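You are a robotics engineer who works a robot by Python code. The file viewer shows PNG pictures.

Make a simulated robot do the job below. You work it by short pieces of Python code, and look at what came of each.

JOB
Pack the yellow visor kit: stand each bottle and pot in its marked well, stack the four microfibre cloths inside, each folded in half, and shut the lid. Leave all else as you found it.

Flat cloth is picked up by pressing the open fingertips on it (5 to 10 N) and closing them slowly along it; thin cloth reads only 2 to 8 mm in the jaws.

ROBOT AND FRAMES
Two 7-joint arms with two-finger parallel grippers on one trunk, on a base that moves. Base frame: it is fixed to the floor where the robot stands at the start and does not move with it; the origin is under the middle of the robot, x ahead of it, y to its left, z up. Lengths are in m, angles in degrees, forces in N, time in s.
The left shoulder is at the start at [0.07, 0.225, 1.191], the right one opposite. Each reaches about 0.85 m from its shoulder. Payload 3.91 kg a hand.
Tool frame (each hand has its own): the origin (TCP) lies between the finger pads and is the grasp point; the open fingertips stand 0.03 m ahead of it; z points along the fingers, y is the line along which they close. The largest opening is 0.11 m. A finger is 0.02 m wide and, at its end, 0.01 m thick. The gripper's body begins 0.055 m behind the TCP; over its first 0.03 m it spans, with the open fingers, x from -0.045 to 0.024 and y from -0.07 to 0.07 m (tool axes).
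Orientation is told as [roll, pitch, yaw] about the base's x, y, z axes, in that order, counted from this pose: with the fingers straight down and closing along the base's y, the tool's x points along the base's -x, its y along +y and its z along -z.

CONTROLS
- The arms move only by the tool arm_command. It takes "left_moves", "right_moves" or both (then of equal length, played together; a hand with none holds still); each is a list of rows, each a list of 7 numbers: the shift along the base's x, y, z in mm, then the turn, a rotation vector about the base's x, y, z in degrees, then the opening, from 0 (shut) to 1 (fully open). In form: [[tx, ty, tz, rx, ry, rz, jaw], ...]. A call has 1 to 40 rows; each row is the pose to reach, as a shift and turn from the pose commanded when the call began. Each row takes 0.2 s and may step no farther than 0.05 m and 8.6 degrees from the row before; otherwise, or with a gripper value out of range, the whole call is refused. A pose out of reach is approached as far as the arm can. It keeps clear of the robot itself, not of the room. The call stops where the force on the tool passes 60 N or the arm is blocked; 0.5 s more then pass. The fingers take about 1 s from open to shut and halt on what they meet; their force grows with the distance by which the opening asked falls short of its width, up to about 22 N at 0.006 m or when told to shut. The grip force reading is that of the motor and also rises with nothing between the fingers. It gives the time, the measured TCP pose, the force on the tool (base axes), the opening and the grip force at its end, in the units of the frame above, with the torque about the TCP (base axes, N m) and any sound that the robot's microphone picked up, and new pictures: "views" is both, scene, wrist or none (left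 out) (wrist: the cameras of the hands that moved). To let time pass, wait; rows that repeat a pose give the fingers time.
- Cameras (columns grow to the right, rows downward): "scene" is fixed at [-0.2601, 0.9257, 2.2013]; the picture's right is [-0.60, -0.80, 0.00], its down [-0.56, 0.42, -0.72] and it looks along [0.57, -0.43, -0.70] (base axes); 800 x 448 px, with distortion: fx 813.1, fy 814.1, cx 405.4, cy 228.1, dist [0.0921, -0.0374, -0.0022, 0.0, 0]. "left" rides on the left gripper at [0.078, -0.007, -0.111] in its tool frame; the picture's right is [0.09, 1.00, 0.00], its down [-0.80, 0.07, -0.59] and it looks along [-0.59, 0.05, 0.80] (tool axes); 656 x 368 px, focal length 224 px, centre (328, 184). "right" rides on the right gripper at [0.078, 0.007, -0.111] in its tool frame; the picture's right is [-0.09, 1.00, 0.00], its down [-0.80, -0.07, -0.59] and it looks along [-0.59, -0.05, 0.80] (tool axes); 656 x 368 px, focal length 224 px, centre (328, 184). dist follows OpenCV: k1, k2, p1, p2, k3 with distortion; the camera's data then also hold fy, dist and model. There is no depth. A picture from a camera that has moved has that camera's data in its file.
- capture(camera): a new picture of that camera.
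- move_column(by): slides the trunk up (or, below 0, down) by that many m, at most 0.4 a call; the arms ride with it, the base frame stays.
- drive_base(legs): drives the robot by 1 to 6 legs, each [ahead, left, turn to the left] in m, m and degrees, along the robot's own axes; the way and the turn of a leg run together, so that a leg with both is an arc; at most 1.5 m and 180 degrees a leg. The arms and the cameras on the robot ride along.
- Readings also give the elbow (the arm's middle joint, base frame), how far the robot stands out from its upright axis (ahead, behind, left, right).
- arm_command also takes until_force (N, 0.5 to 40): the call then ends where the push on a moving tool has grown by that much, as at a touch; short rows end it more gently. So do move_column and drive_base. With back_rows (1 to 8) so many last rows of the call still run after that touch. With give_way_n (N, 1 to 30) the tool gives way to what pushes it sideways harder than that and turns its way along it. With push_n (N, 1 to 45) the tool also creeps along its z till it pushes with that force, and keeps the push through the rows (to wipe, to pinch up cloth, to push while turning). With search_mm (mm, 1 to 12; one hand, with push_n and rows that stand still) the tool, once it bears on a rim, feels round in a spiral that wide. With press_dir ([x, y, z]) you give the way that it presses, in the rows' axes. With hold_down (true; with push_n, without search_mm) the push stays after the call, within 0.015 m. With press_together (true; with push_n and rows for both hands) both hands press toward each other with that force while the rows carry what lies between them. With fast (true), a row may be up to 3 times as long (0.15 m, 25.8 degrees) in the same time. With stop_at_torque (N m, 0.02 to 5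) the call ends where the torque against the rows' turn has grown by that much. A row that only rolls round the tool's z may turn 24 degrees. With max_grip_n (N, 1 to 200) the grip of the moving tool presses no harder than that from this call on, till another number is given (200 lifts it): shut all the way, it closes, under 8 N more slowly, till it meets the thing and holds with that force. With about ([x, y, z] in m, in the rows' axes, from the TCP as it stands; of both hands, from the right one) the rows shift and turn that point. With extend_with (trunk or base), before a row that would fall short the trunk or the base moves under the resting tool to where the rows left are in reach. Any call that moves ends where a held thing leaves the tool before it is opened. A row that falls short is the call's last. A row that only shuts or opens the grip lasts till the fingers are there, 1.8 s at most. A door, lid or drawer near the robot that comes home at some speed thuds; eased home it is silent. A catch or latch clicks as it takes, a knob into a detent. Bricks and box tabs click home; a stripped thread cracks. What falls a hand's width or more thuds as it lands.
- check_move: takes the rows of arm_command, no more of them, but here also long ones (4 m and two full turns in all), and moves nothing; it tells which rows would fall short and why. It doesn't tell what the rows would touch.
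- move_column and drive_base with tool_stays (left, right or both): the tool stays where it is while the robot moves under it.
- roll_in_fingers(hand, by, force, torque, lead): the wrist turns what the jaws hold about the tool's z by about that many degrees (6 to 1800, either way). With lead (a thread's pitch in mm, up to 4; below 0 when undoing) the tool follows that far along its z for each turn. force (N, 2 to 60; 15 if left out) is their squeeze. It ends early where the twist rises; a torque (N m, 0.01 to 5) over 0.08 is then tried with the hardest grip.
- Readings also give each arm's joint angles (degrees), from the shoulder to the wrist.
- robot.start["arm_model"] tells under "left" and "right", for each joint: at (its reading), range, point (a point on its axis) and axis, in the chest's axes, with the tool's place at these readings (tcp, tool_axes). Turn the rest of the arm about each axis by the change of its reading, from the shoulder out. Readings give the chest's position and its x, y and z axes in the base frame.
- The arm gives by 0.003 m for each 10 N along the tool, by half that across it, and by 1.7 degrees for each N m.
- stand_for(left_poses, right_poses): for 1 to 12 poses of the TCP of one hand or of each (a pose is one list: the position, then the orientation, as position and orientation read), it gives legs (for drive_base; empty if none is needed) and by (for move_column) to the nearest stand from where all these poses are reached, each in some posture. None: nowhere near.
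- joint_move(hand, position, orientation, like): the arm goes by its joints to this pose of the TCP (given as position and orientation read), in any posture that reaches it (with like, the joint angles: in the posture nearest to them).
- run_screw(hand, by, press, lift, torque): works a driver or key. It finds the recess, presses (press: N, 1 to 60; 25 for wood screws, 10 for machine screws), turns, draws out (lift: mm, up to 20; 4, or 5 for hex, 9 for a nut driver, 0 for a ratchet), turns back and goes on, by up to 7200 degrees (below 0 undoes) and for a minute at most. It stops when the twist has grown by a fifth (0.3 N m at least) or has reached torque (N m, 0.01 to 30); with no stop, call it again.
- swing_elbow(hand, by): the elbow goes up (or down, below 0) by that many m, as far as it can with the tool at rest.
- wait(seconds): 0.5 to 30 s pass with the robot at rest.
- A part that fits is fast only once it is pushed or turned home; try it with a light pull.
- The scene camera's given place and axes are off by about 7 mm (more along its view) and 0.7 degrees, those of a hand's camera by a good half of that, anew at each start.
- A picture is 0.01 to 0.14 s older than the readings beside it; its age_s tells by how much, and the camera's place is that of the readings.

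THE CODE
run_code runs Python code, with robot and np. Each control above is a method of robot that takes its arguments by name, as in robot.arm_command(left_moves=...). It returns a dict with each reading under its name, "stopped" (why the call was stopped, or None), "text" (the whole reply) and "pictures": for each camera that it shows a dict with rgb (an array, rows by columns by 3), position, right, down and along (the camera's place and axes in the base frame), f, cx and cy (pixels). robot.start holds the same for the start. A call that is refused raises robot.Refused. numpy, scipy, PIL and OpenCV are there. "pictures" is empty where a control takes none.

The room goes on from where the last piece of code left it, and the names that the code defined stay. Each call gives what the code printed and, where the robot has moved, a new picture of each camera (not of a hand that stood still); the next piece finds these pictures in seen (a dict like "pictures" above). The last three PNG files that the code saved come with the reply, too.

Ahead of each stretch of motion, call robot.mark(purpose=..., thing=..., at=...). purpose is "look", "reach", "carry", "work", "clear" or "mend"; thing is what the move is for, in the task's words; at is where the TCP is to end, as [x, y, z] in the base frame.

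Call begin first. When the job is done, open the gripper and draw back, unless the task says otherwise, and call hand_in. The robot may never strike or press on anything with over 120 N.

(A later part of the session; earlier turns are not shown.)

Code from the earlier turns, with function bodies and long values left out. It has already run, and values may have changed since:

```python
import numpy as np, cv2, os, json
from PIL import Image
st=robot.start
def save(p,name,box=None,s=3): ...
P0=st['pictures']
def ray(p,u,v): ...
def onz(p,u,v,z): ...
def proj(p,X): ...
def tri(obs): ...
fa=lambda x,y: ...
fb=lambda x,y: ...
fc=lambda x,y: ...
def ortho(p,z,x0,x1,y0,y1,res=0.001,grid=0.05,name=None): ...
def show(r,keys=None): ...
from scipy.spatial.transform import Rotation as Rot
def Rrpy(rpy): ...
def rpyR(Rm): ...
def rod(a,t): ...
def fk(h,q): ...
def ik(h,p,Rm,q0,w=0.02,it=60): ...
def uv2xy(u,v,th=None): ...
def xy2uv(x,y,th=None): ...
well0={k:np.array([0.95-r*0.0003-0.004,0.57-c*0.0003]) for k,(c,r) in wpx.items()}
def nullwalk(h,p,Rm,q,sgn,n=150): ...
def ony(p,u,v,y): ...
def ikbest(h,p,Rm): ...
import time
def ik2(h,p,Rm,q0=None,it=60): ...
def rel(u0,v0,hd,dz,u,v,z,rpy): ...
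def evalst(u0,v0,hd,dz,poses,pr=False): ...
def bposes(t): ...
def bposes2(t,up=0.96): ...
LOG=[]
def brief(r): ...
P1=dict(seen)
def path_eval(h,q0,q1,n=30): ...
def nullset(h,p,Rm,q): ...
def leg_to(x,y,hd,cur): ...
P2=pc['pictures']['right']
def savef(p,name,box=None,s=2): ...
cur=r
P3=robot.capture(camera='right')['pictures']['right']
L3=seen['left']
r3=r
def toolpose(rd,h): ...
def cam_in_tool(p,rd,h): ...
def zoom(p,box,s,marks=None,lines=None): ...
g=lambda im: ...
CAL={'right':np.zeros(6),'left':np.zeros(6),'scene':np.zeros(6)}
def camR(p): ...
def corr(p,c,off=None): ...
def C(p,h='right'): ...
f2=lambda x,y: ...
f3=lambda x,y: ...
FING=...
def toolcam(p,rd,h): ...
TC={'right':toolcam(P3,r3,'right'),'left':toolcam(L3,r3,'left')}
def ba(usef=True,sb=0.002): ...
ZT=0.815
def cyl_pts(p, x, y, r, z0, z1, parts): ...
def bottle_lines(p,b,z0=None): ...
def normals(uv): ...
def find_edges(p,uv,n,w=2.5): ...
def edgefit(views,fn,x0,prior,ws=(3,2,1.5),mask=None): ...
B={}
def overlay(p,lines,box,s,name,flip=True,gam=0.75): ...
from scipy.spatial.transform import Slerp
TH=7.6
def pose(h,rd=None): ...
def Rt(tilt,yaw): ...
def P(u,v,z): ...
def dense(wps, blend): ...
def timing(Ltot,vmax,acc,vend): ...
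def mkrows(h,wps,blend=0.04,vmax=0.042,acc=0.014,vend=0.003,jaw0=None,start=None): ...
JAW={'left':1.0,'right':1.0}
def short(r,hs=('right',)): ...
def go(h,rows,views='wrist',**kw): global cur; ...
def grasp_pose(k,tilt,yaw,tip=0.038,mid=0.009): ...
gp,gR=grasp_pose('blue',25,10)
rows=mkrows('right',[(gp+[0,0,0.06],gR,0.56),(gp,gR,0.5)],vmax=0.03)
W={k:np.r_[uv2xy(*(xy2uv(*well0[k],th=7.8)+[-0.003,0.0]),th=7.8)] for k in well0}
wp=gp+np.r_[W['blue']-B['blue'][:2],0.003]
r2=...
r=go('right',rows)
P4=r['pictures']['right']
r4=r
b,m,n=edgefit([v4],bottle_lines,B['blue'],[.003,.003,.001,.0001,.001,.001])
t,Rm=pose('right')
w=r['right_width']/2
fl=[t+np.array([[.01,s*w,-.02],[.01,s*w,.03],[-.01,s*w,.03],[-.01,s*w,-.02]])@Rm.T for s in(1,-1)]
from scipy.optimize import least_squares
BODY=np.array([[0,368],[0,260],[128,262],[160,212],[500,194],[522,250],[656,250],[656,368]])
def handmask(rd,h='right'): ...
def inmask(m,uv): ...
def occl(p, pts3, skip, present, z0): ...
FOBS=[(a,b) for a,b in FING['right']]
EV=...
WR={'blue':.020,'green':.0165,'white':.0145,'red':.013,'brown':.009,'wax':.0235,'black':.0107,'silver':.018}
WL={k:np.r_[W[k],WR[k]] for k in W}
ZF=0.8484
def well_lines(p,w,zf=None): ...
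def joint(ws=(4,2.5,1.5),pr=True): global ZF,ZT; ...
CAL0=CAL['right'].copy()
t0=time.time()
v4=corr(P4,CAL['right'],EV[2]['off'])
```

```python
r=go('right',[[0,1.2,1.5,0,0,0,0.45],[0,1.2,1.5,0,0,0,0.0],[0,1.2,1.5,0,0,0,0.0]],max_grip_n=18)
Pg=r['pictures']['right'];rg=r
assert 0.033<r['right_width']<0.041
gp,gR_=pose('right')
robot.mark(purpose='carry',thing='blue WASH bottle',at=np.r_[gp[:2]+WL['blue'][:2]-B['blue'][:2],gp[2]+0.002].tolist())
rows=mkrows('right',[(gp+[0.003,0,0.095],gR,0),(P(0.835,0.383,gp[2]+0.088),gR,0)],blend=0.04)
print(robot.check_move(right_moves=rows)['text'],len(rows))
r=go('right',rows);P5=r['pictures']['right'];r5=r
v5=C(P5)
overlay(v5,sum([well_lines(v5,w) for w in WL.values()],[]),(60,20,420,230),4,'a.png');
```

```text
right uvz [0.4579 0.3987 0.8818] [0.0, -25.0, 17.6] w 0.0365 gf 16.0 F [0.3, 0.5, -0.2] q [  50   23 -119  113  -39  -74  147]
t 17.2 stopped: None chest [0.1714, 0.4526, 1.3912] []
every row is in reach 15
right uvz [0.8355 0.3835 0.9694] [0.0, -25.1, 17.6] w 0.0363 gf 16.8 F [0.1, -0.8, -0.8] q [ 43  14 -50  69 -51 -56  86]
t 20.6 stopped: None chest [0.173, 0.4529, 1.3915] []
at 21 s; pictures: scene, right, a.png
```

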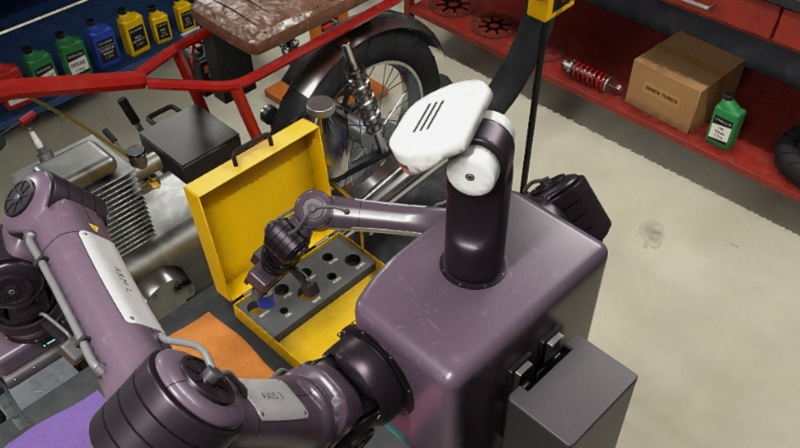

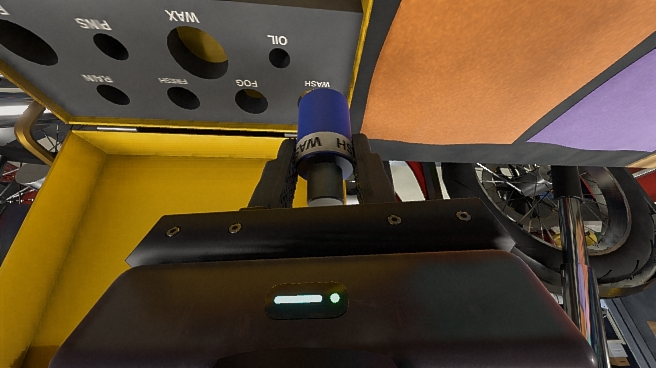

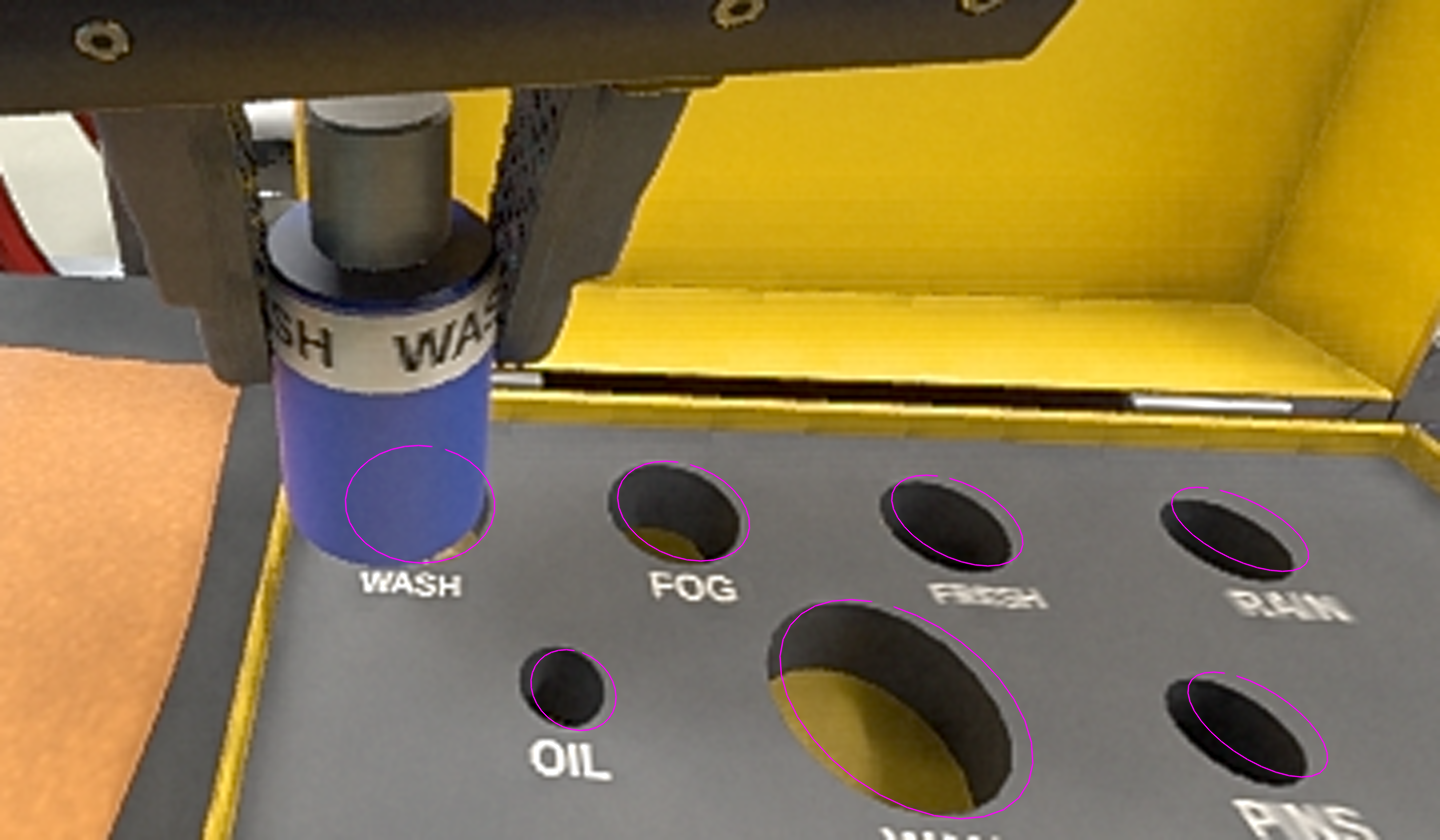

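```python
def fitwell(p,k,rd,held=None,zf=None,ws=(5,3,1.5),pr=[.005,.005,.002],occ=None):
    m=handmask(rd)
    def mask(p_,uv):
        ok=inmask(m,uv)
        pres=dict(occ or {})
        if held is not None: pres['h']=held
        if pres: ok&=~occl(p,well_lines(p,WL[k],zf)[0],None,pres,0)
        return ok
    return edgefit([p],lambda p_,w:well_lines(p_,w,zf),WL[k],pr,ws=ws,mask=mask)
for k in ['green','white','red','brown','wax','black','silver']:
    w,m,n=fitwell(v5,k,r5);print(k,w,round(m,2),n,xy2uv(*w[:2]));WL[k]=w
def held_lines(p,x,k):
    # x: bottom x,y,z, lean x, lean y (rad)
    b=B[k];Rl=Rot.from_rotvec([-x[4],x[3],0]).as_matrix();q=dict(p);q['position']=Rl.T@(p['position']-x[:3])
    ls=cyl_pts(q,0,0,b[2],0,b[3]-0.002,'sb')+cyl_pts(q,0,0,b[4],b[3]+0.006,b[5],'sn')
    return [l@Rl.T+x[:3] for l in ls]
def fitheld(p,rd,k,guess,pr=[.002,.002,.0003,.01,.003]):
    m=handmask(rd)
    return edgefit([p],lambda p_,x:held_lines(p_,x,k),np.r_[guess,0,0],pr,ws=(4,2.5,1.5),mask=lambda p_,uv:inmask(m,uv))
def predicted_bottom(k,rg,rd):
    t0_,Ra=pose('right',rg);t1,Rb=pose('right',rd);o=Ra.T@(np.r_[B[k][:2],ZT]-t0_)
    return t1+Rb@o
for nm_,pp,rd in(('grasp',C(Pg),rg),('carry',v5,r5)):
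    g0=predicted_bottom('blue',rg,rd);hx,m,n=fitheld(pp,rd,'blue',g0);t,Rm=pose('right',rd)
    print(nm_,hx,m,n,'d',hx[:3]-g0,'tool',Rm.T@(hx[:3]-t))
overlay(v5,sum([well_lines(v5,w) for w in WL.values()],[])+held_lines(v5,hx,'blue'),(0,0,400,220),4,'a.png');
```

```text
green [0.8453 0.4299 0.0163] 0.09 32 [0.8947 0.3144]
white [0.8549 0.3631 0.0143] 0.08 32 [0.8954 0.2469]
red [0.8643 0.2975 0.0124] 0.09 32 [0.8961 0.1806]
brown [0.7914 0.4562 0.009 ] 0.07 32 [0.8448 0.3475]
wax [0.8029 0.3897 0.0228] 0.11 32 [0.8474 0.2801]
black [0.8107 0.3227 0.0107] 0.07 32 [0.8462 0.2127]
silver [0.8222 0.2585 0.0179] 0.08 19 [0.8491 0.1475]
grasp [ 0.4103  0.4583  0.8193 -0.0114 -0.0003] 0.14023055275542506 58 d [ 0.0004 -0.0005  0.0015] tool [ 0.0178 -0.0004  0.0607]
carry [ 0.7865  0.4937  0.906   0.0413 -0.0002] 0.16343816153271212 56 d [0.0002 0.     0.0006] tool [0.0182 0.0002 0.0615]
at 21 s; pictures: a.png
```

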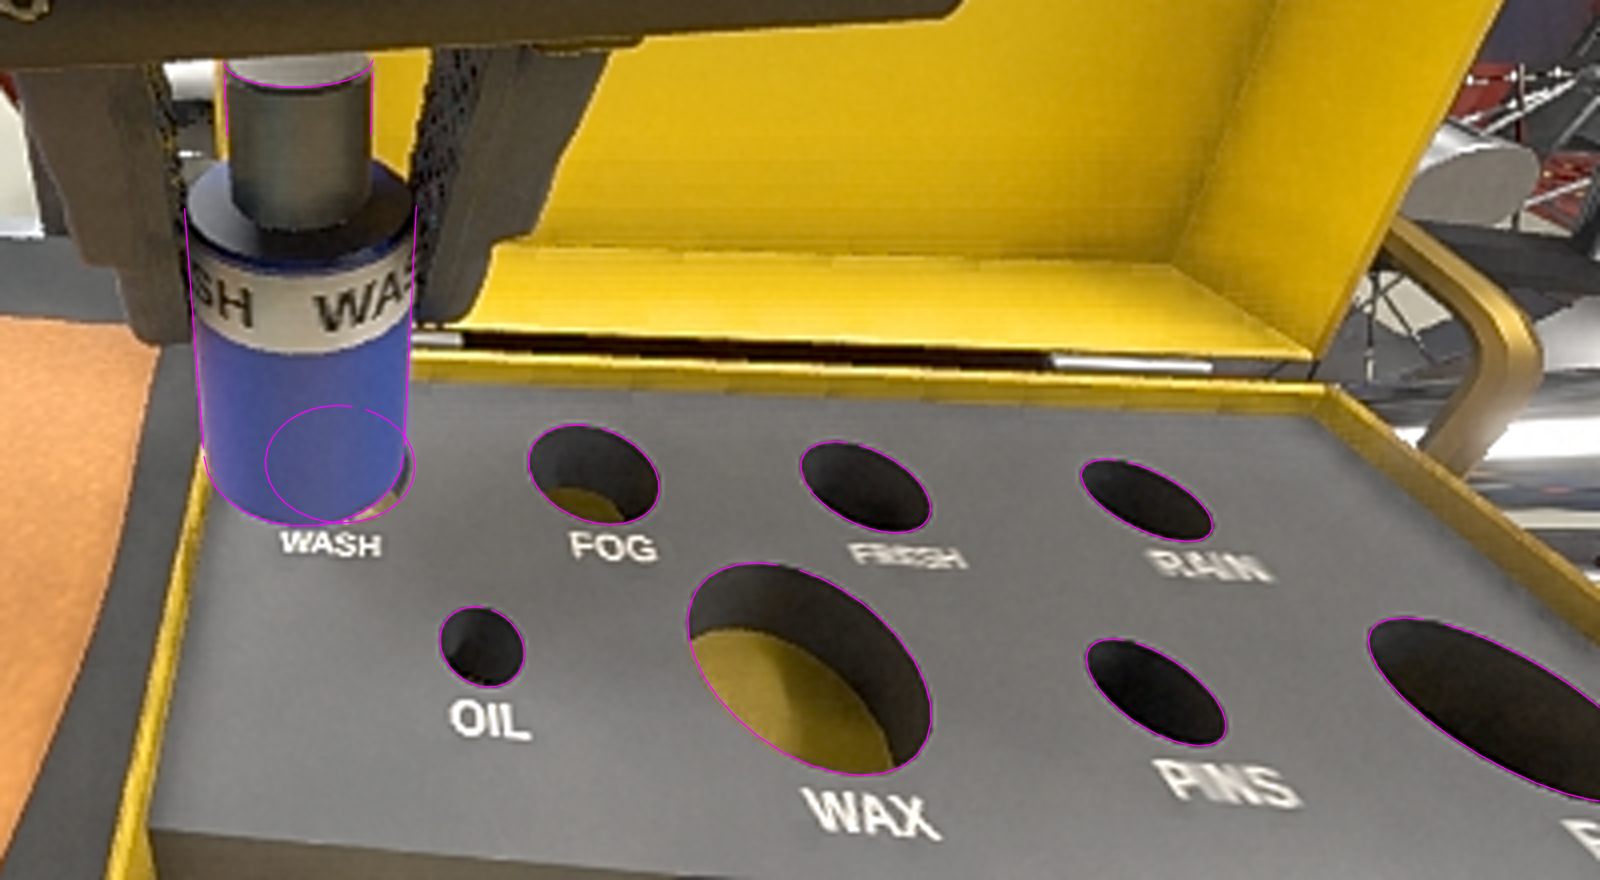

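```python
def slip(pa,pb,box=(300,85,356,205)):
    a=cv2.cvtColor(pa['rgb'],cv2.COLOR_RGB2GRAY)[box[1]:box[3],box[0]:box[2]];b=cv2.cvtColor(pb['rgb'],cv2.COLOR_RGB2GRAY)[box[1]:box[3],box[0]:box[2]]
    return np.hstack([zoom(pa,box,6),zoom(pb,box,6)])
Image.fromarray(slip(Pg,P5)).save('b.png')
WL['blue'][:2]=uv2xy(0.8965,0.382)
t,Rm=pose('right');bt=predicted_bottom('blue',rg,cur)
tgt=t+np.r_[WL['blue'][:2],0.865]-bt
rows=mkrows('right',[(tgt+[-0.008,0,0.02],gR,0),(tgt,gR,0)],blend=0.03,vmax=0.03)
r=go('right',rows);P6=r['pictures']['right'];r6=r;v6=C(P6)
g0=predicted_bottom('blue',rg,r6);hx,m,n=fitheld(v6,r6,'blue',g0);print(g0,hx,m,n)
overlay(v6,sum([well_lines(v6,w) for w in WL.values()],[])+held_lines(v6,hx,'blue'),(0,0,400,220),4,'a.png');
```

```text
right uvz [0.8869 0.3806 0.9294] [0.0, -25.1, 17.6] w 0.0363 gf 16.5 F [0.6, -0.8, -0.6] q [ 50   7 -55  47 -40 -45  74]
t 22.6 stopped: None chest [0.1731, 0.4529, 1.3915] []
[0.8377 0.4976 0.8654] [0.8375 0.4973 0.8665 0.0381 0.0038] 0.1393485136312042 58
at 23 s; pictures: scene, right, b.png, a.png
```

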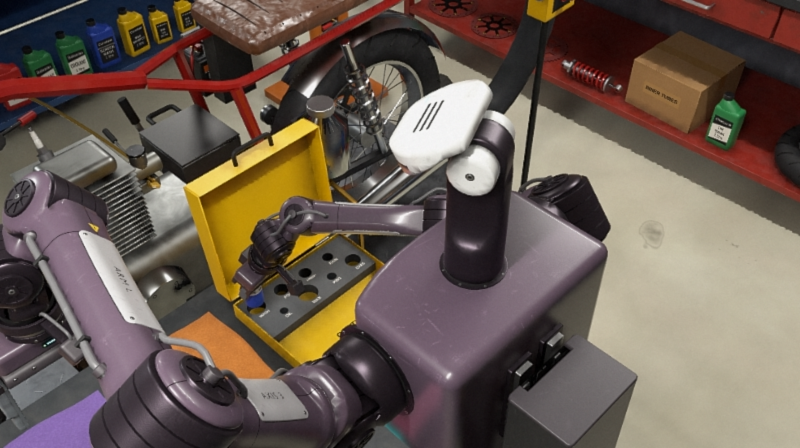

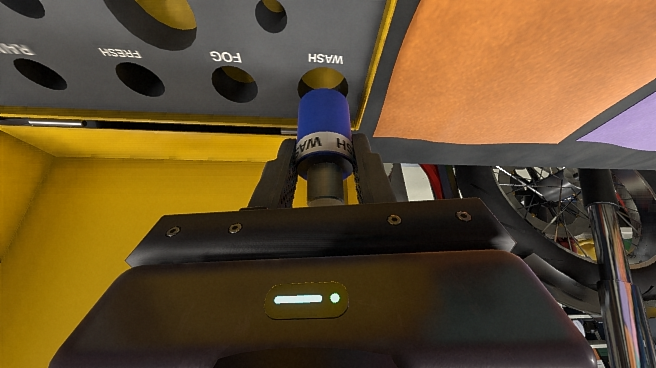

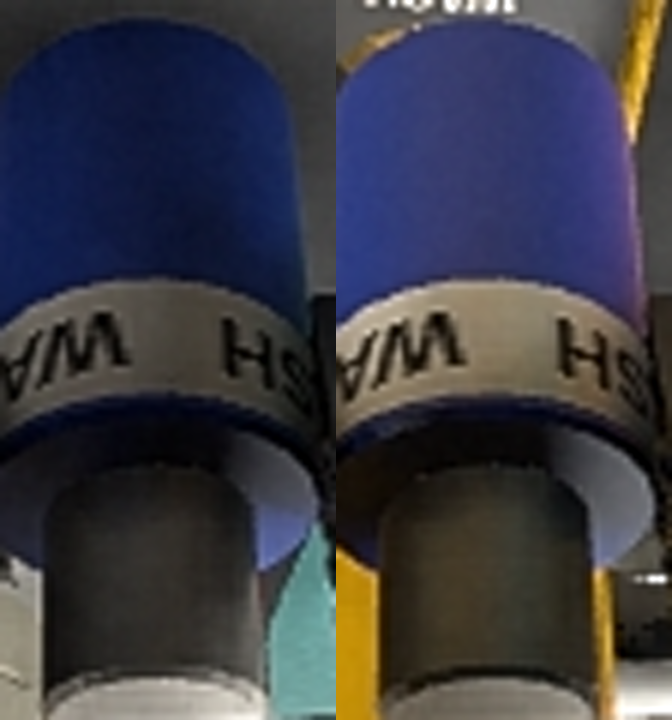

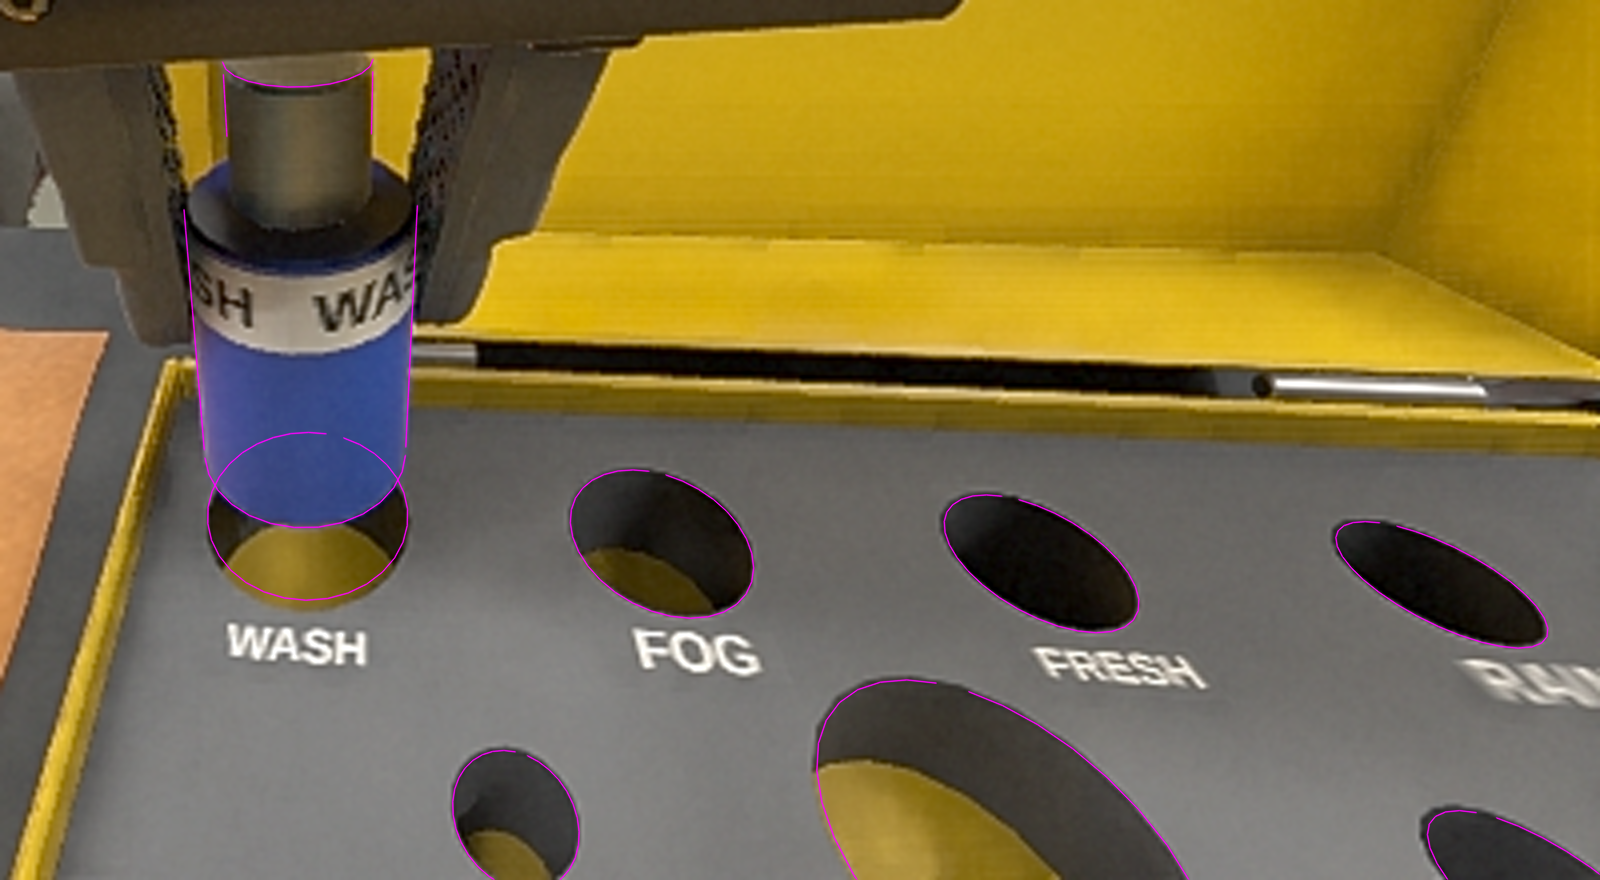

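```python
def heldocc(k,rd):
    bt=predicted_bottom(k,rg,rd);return (np.r_[bt[:2],B[k][2:]],bt[2])
def occl(p,pts3,skip,present,z0):
    c=p['position'];bad=np.zeros(len(pts3),bool)
    for k,(b,zz) in present.items():
        if k==skip:continue
        for s in np.linspace(0.3,0.995,70):
            q=c+(pts3-c)*s;d=np.hypot(q[:,0]-b[0],q[:,1]-b[1])
            bad|=(((d<b[2]+.0015)&(q[:,2]<zz+b[3]+.002))|((d<b[4]+.002)&(q[:,2]<zz+b[5]+.002)))&(q[:,2]>zz-0.002)
    return bad
EV+= [dict(p=P5,rd=r5,bots=[],wells=list(WL),sig=.0004,occ={'h':heldocc('blue',r5)}),dict(p=P6,rd=r6,bots=[],wells=list(WL),sig=.0004,occ={'h':heldocc('blue',r6)})]
joint(ws=(3,1.5))
w,m,n=fitwell(C(P6),'blue',r6,heldocc('blue',r6),ws=(3,1.5));print(w,m,n)
print(predicted_bottom('blue',rg,r6), fitheld(C(P6),r6,'blue',predicted_bottom('blue',rg,r6),[.002,.002,.0001,.0001,.003]))
```

```text
cal [2.5 3.1 2.1] [-0.22 -0.08 -0.5 ] ZT 0.8185 ZF 0.8479 cost 136.53456893614452 2144
 off [ 0.   0.4 -0.1] [ 0.    0.01 -0.  ]
 off [0.2 0.5 0.1] [ 0.04  0.02 -0.01]
 off [-0.2 -0.6 -0. ] [-0.04  0.01  0.01]
 off [ 0.1  0.1 -0. ] [-0.   -0.02  0.01]
 off [-0.1 -0.   0.1] [-0.    0.01 -0.01]
blue    [0.4096 0.4588 0.019  0.058  0.0114 0.0782] [0.8364 0.4967 0.02  ] [0.8948 0.3818]
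green   [0.4548 0.3399 0.015  0.056  0.0094 0.0763] [0.846  0.4298 0.0164] [0.8954 0.3142]
white   [0.4648 0.2015 0.0135 0.055  0.0082 0.0742] [0.8557 0.3629 0.0144] [0.8962 0.2465]
red     [0.5098 0.4913 0.0113 0.053  0.0071 0.0723] [0.8652 0.297  0.0125] [0.8969 0.1799]
brown   [0.4443 0.2857 0.0078 0.045  0.0049 0.0643] [0.792  0.4562 0.0091] [0.8454 0.3474]
black   [0.4939 0.2911 0.0094 0.044  0.0094 0.0582] [0.8114 0.3224 0.0108] [0.8469 0.2122]
wax     [0.5049 0.4381 0.0223 0.04   0.0218 0.0498] [0.8036 0.3896 0.0229] [0.848  0.2799]
silver  [0.5669 0.2528 0.0172 0.042  0.0171 0.052 ] [0.8228 0.2578 0.018 ] [0.8497 0.1467]
[0.8365 0.4968 0.0199] 0.06635318196481889 18
[0.8374 0.4976 0.8661] (array([ 0.8383,  0.4973,  0.8662,  0.    , -0.0022]), 0.3213757912708812, 62)
at 23 s; pictures: none, as the robot has not moved
```

```python
def boxpt(b,a,c,z):
    u,v,th=b[0],b[1],b[2];o=uv2xy(u,v);t=np.radians(TH)+th
    return np.array([o[0]+a*np.cos(t)-c*np.sin(t),o[1]+a*np.sin(t)+c*np.cos(t),z])
def seg(a,b,n=25,m=0.04): return a+(b-a)*np.linspace(m,1-m,n)[:,None]
def box_lines(p,b):
    # b: centre u,v, yaw, half depth, half width, rim z, wall
    _,_,_,hd,hw,z,t=b;o=[]
    for d in(0,t):
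        c=[boxpt(b,s1*(hd-d),s2*(hw-d),z) for s1,s2 in((-1,1),(1,1),(1,-1),(-1,-1))]
        o+=[seg(c[i],c[(i+1)%4]) for i in range(4)]
    return o
b0=np.array([0.788,0.2605,0.003,0.1415,0.1525,0.857,0.003])
vs=[corr(e['p'],CAL['right'],e['off']) for e in EV]
for i,(nm_,box) in zip((3,4,1),(('a.png',(40,0,400,150)),('b.png',(200,0,420,150)),('c.png',(110,130,360,220)))):
    overlay(vs[i],box_lines(vs[i],b0),box,{3:4,4:6,1:6}[i],nm_)
```

```text
at 23 s; pictures: a.png, b.png, c.png
```

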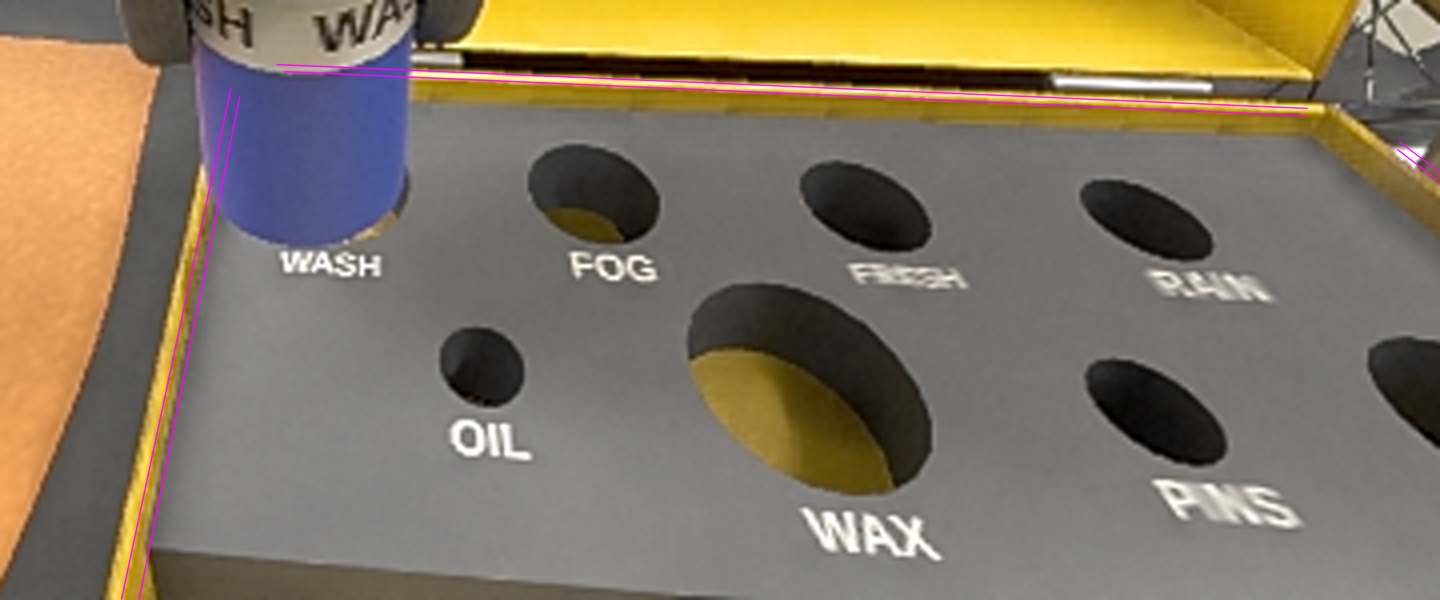

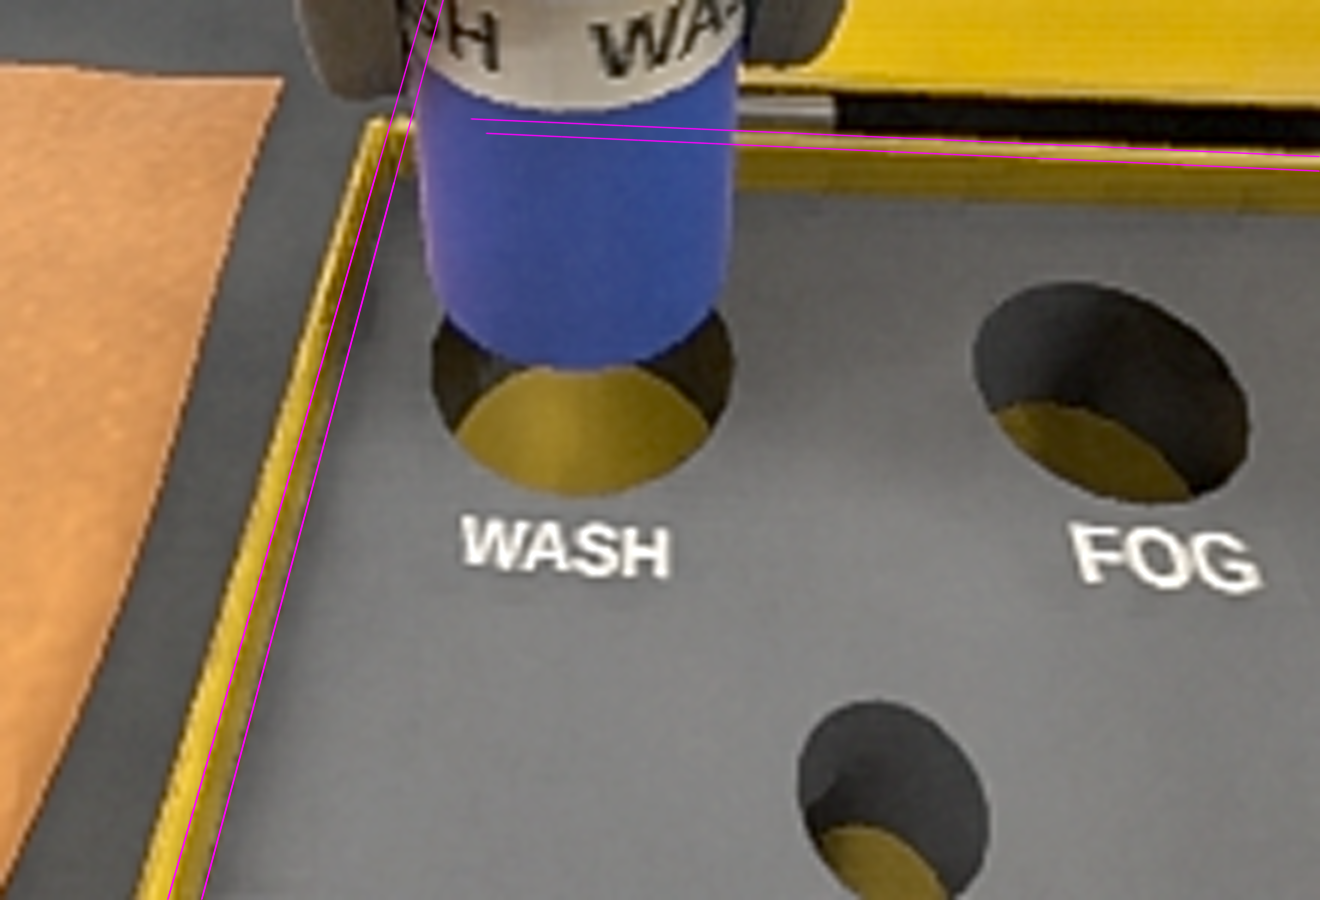

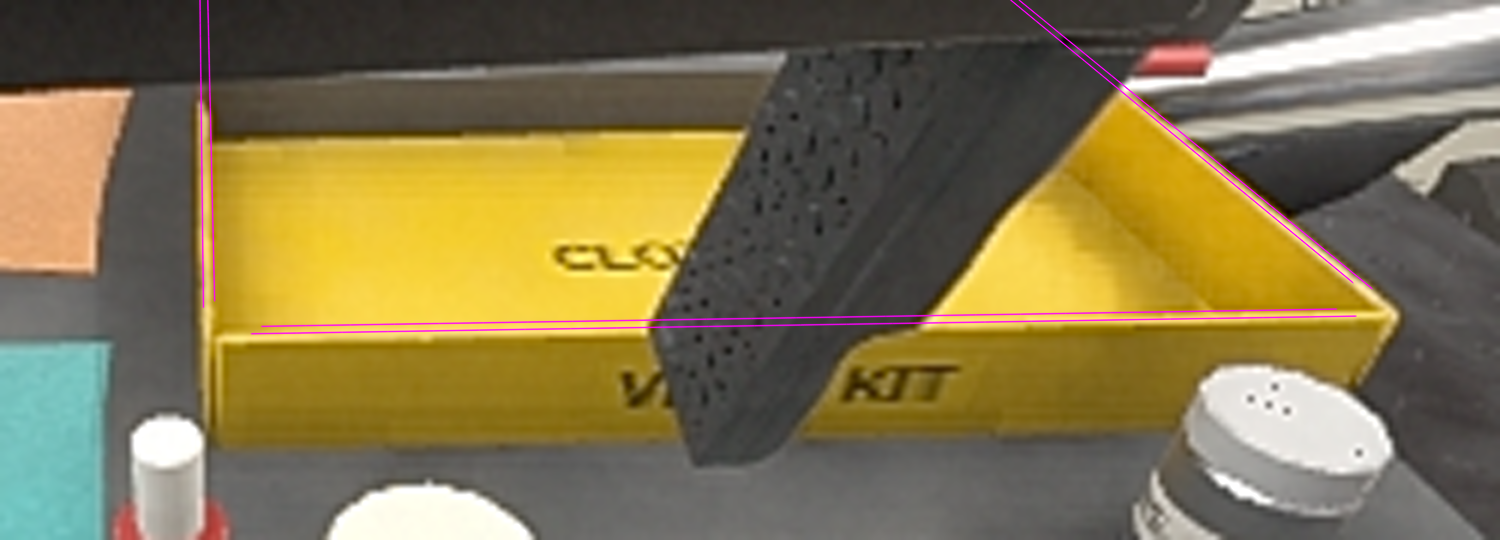

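```python
def simfit(A,Bq):
    a=A[:,0]+1j*A[:,1];b=Bq[:,0]+1j*Bq[:,1];s=np.vdot(a-a.mean(),b-b.mean())/np.vdot(a-a.mean(),a-a.mean())
    rr=b-b.mean()-s*(a-a.mean());return round(abs(s),4),round(np.degrees(np.angle(s)),2),np.round([(b.mean()-a.mean()).real*1000,(b.mean()-a.mean()).imag*1000],1),round(float(np.sqrt((abs(rr)**2).mean()))*1000,2)
WOBS={}
for vn,h,p,rd,ks in [('S','scene',P1['scene'],None,list(WL)),('S3','scene',LOG[2][1]['scene'],None,list(WL)),('R0','right',P0['right'],st,['blue','green','brown','wax']),('R1','right',P1['right'],st,['blue','green','brown','wax','white','black']),('L1','left',P1['left'],None,list(WL)),('L3','left',L3,None,list(WL)),('P5','right',P5,r5,[k for k in WL if k!='blue']),('P6','right',P6,r6,['blue','green','white','red','brown','wax'])]:
    pc=C(p,h);o={}
    for k in ks:
        m=handmask(rd) if rd is not None else None
        w,md,n=edgefit([pc],well_lines,WL[k],[.005,.005,.001],ws=(2.5,1.5,1.2),mask=None if m is None else (lambda p_,uv:inmask(m,uv)))
        o[k]=w
        WOBS[(vn,k)]=proj(pc,np.r_[w[:2],ZF])[0]
    A=np.array([WL[k][:2] for k in o]);Bq=np.array([o[k][:2] for k in o])
    print(vn,pc['position'],simfit(A,Bq),np.round([o[k][2]*1000 for k in o],1))
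```

```text
S [-0.2544  0.9221  2.1925] (np.float64(1.008), np.float64(-0.35), array([ 0.2, -2.8]), 0.28) [19.6 16.3 14.2 12.2  8.6 22.4 10.4 17.8]
S3 [-0.2544  0.9221  2.1925] (np.float64(1.0079), np.float64(-0.33), array([ 0.1, -2.8]), 0.26) [19.7 16.3 14.2 12.2  8.5 22.5 10.4 17.8]
R0 [ 0.443  -0.0155  1.3543] (np.float64(1.011), np.float64(0.14), array([-3.1, -0.6]), 0.18) [19.8 16.8  8.7 23. ]
numpy/_core/fromnumeric.py:3860: RuntimeWarning: Mean of empty slice.
  return _methods._mean(a, axis=axis, dtype=dtype,
numpy/_core/_methods.py:144: RuntimeWarning: invalid value encountered in scalar divide
  ret = ret.dtype.type(ret / rcount)
R1 [ 0.4441 -0.0154  1.5538] (np.float64(1.0039), np.float64(1.18), array([-2.4, -0. ]), 1.14) [19.3 16.4  8.5 22.  14.4 10.8]
L1 [0.2468 0.4045 1.505 ] (np.float64(1.0053), np.float64(-0.07), array([-1.5, -2.5]), 0.46) [18.3 13.8 11.6  9.5  6.1 21.2  8.3 16.2]
L3 [0.3605 0.8845 1.5055] (np.float64(1.0028), np.float64(-0.18), array([-3.3, -1.3]), 0.3) [18.7 14.8 12.6 10.7  7.  21.1  8.9 16.5]
P5 [0.666  0.465  1.0383] (np.float64(1.0001), np.float64(-0.02), array([-0.2, -0.1]), 0.05) [16.4 14.4 12.4  9.  22.9 10.8 18. ]
P6 [0.7176 0.4691 0.9984] (np.float64(0.9998), np.float64(0.01), array([0.1, 0.1]), 0.03) [20.  16.5 14.5 12.5  9.1 22.9]
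at 23 s; pictures: none, as the robot has not moved
```

```python
t,Rm=pose('right');dz=(0.8835-t[2])*1000
rows=[[-0.5,-0.6,dz*s,0,0,0,0] for s in (0.25,0.5,0.75,1.0)]
r=go('right',rows,until_force=6);P7=r['pictures']['right'];r7=r;v7=C(P7)
overlay(v7,sum([well_lines(v7,w) for w in WL.values()],[]),(200,40,420,200),6,'a.png');
```

```text
right uvz [0.887  0.3795 0.885 ] [0.0, -25.2, 17.6] w 0.0363 gf 17.1 F [0.8, -0.3, 0.6] q [ 49   4 -58  37 -32 -39  69]
t 24.8 stopped: None chest [0.1729, 0.4532, 1.3916] []
at 25 s; pictures: scene, right, a.png
```

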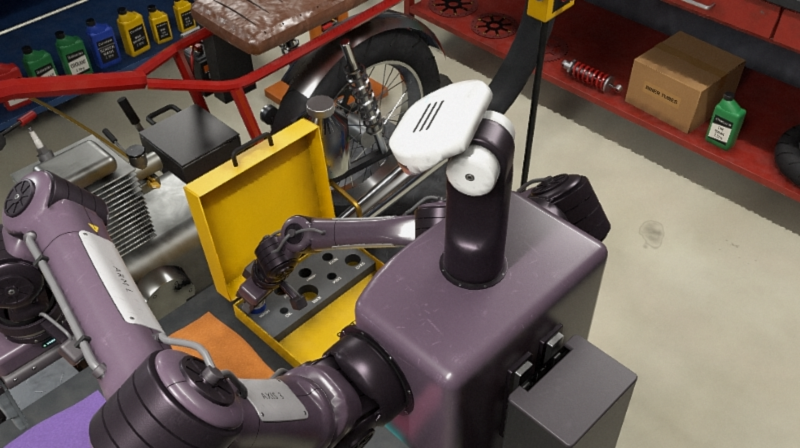

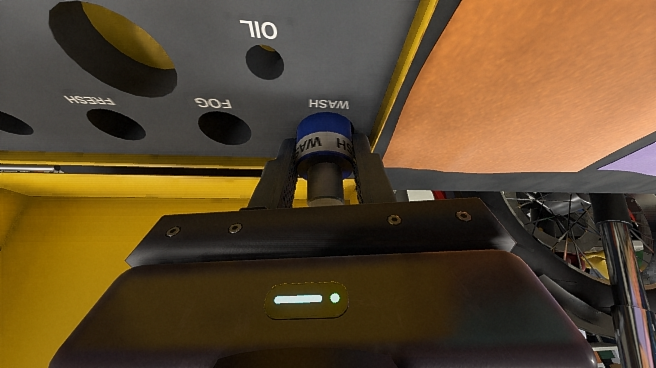

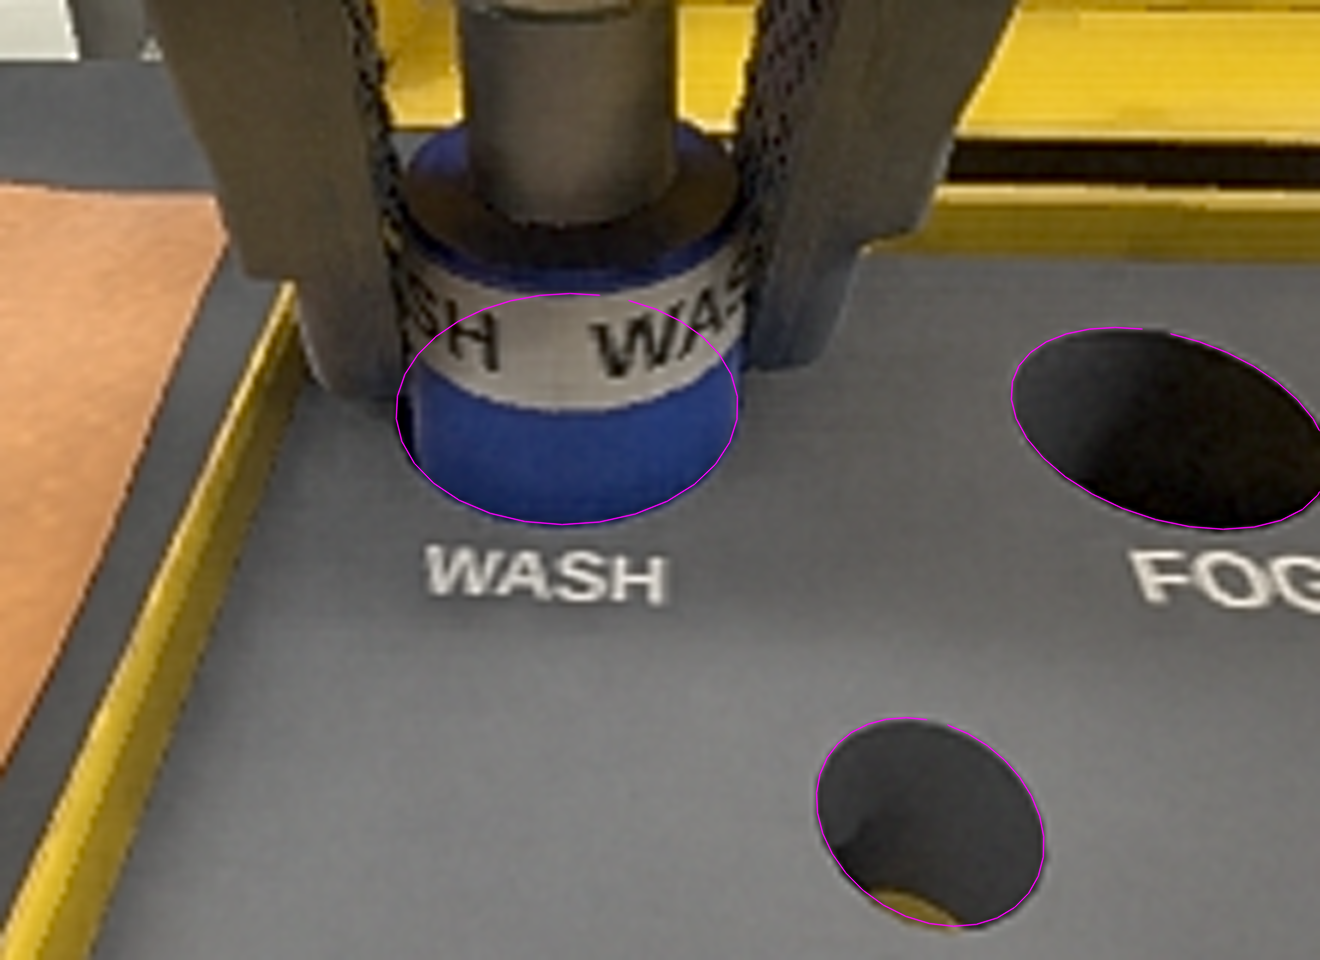

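```python
EV.append(dict(p=P7,rd=r7,bots=[],wells=list(WL),sig=.0004,occ={'h':heldocc('blue',r7)}))
joint(ws=(2,1.5))
DONE=['blue'];NAME={'blue':'blue WASH bottle','green':'green FOG bottle','white':'white FRESH bottle','red':'red RAIN bottle','brown':'brown OIL bottle','black':'black PINS pot','wax':'cream WAX pot','silver':'grey pot'}
ZT0=0.8178
def grasp_pose(k,tilt,yaw,tip=0.0375,mid=0.008):
    Rm=Rt(tilt,yaw);G=np.array([B[k][0],B[k][1],ZT0+tip+mid]);z=Rm[:,2]
    return G-z*(0.03-mid/np.cos(np.radians(tilt))),Rm
def plan_next(k,yaw,gap=0.012,relw=0.007,tip=0.0375,zt=0.965):
    t,Rm=pose('right');w=cur['right_width'];jr=(w+relw)/0.11;jn=(2*max(B[k][2],B[k][4])+gap)/0.11
    gp,gR=grasp_pose(k,25,yaw,tip)
    up=np.r_[t[:2],zt]
    rows=mkrows('right',[(t+[0,0,0.03],Rm,jr),(up,Rm,jr),(np.r_[gp[:2],zt-0.005],gR,jn),(gp,gR,jn)],blend=[0.001,0.035,0.035],jaw0=jr)
    rows=[[0,0,0,0,0,0,jr]]+rows
    print(len(rows),robot.check_move(right_moves=rows)['text']);return rows,gp,gR
def run_next(k,rows,gp):
    global Pa,ra
    t,Rm=pose('right')
    robot.mark(purpose='reach',thing=NAME[k],at=gp.tolist())
    r=go('right',rows);Pa=r['pictures']['right'];ra=r;v=C(Pa);m=handmask(r)
    b,md,n=edgefit([v],bottle_lines,B[k],[.002,.002,.0001,.0001,.0001,.001],mask=lambda p_,uv:inmask(m,uv))
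    t,Rm=pose('right');o=Rm.T@(np.r_[b[:2],ZT0+0.045]-t)
    print('seen-model',np.round((b-B[k])[:2]*1000,1),md,n,'axis in tool',np.round(o*1000,1),'tcp err',np.round((t-gp)*1000,1))
    overlay(v,bottle_lines(v,b),(200,50,460,220),4,'a.png');return b
rows,gp,gR=plan_next('green',10,relw=0.0055)
```

```text
cal [2.5 3.2 2.1] [-0.22 -0.08 -0.5 ] ZT 0.8188 ZF 0.8477 cost 140.27588534524827 2303
 off [ 0.1  0.6 -0.1] [ 0.    0.01 -0.  ]
 off [0.2 0.5 0.1] [ 0.04  0.02 -0.01]
 off [-0.2 -0.6  0. ] [-0.04  0.01  0.01]
 off [ 0.  0. -0.] [-0.01 -0.01  0.01]
 off [-0.2 -0.1  0. ] [-0.    0.01 -0.01]
 off [0.1 0.  0. ] [ 0.01 -0.   -0.  ]
blue    [0.4094 0.4587 0.0189 0.058  0.0113 0.0781] [0.8365 0.4968 0.02  ] [0.8948 0.3818]
green   [0.4546 0.34   0.015  0.056  0.0094 0.0762] [0.8461 0.4297 0.0165] [0.8955 0.314 ]
white   [0.4646 0.2017 0.0135 0.055  0.0081 0.0741] [0.8558 0.3627 0.0145] [0.8963 0.2463]
red     [0.5096 0.4913 0.0113 0.053  0.0071 0.0722] [0.8654 0.2967 0.0125] [0.897  0.1797]
brown   [0.4442 0.2859 0.0078 0.045  0.0049 0.0642] [0.792  0.4562 0.0091] [0.8454 0.3474]
black   [0.4937 0.2913 0.0094 0.044  0.0094 0.0581] [0.8115 0.3222 0.0108] [0.847 0.212]
wax     [0.5047 0.4381 0.0223 0.04   0.0218 0.0497] [0.8036 0.3894 0.0229] [0.8481 0.2797]
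silver  [0.5666 0.253  0.0172 0.042  0.0171 0.0519] [0.8229 0.2576 0.018 ] [0.8497 0.1465]
18 every row is in reach
at 25 s; pictures: scene
```

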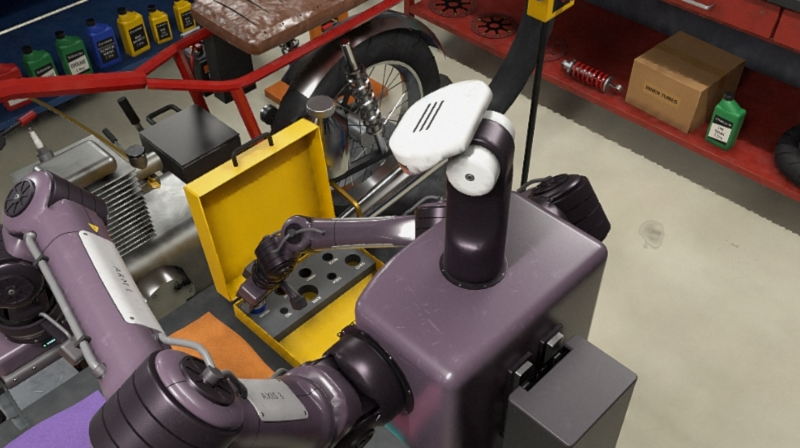

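```python
def release(k,rows):
    robot.mark(purpose='clear',thing=NAME[k],at=pose('right')[0].tolist())
    return go('right',rows[:1],views='none')
release('blue',rows);bs=run_next('green',rows[1:],gp)
```

```text
right uvz [0.8861 0.3798 0.8836] [-0.1, -25.1, 17.7] w 0.0412 gf 0.0 F [0.6, 0.2, 0.5] q [ 49   3 -58  37 -32 -39  69]
t 25.9 stopped: None chest [0.1729, 0.4529, 1.3915] []
right uvz [0.486  0.2751 0.8807] [0.0, -24.7, 17.6] w 0.0412 gf 0.0 F [0.7, 0.1, 0.1] q [ 20  59 -96 121  19 -57  67]
t 30.2 stopped: None chest [0.1709, 0.4514, 1.3912] []
seen-model [ 1.2 -0. ] 0.22925181786862964 78 axis in tool [-2.4 -0.3 20.8] tcp err [-0.8 -0.3 -1.8]
at 30 s; pictures: scene, right, a.png
```

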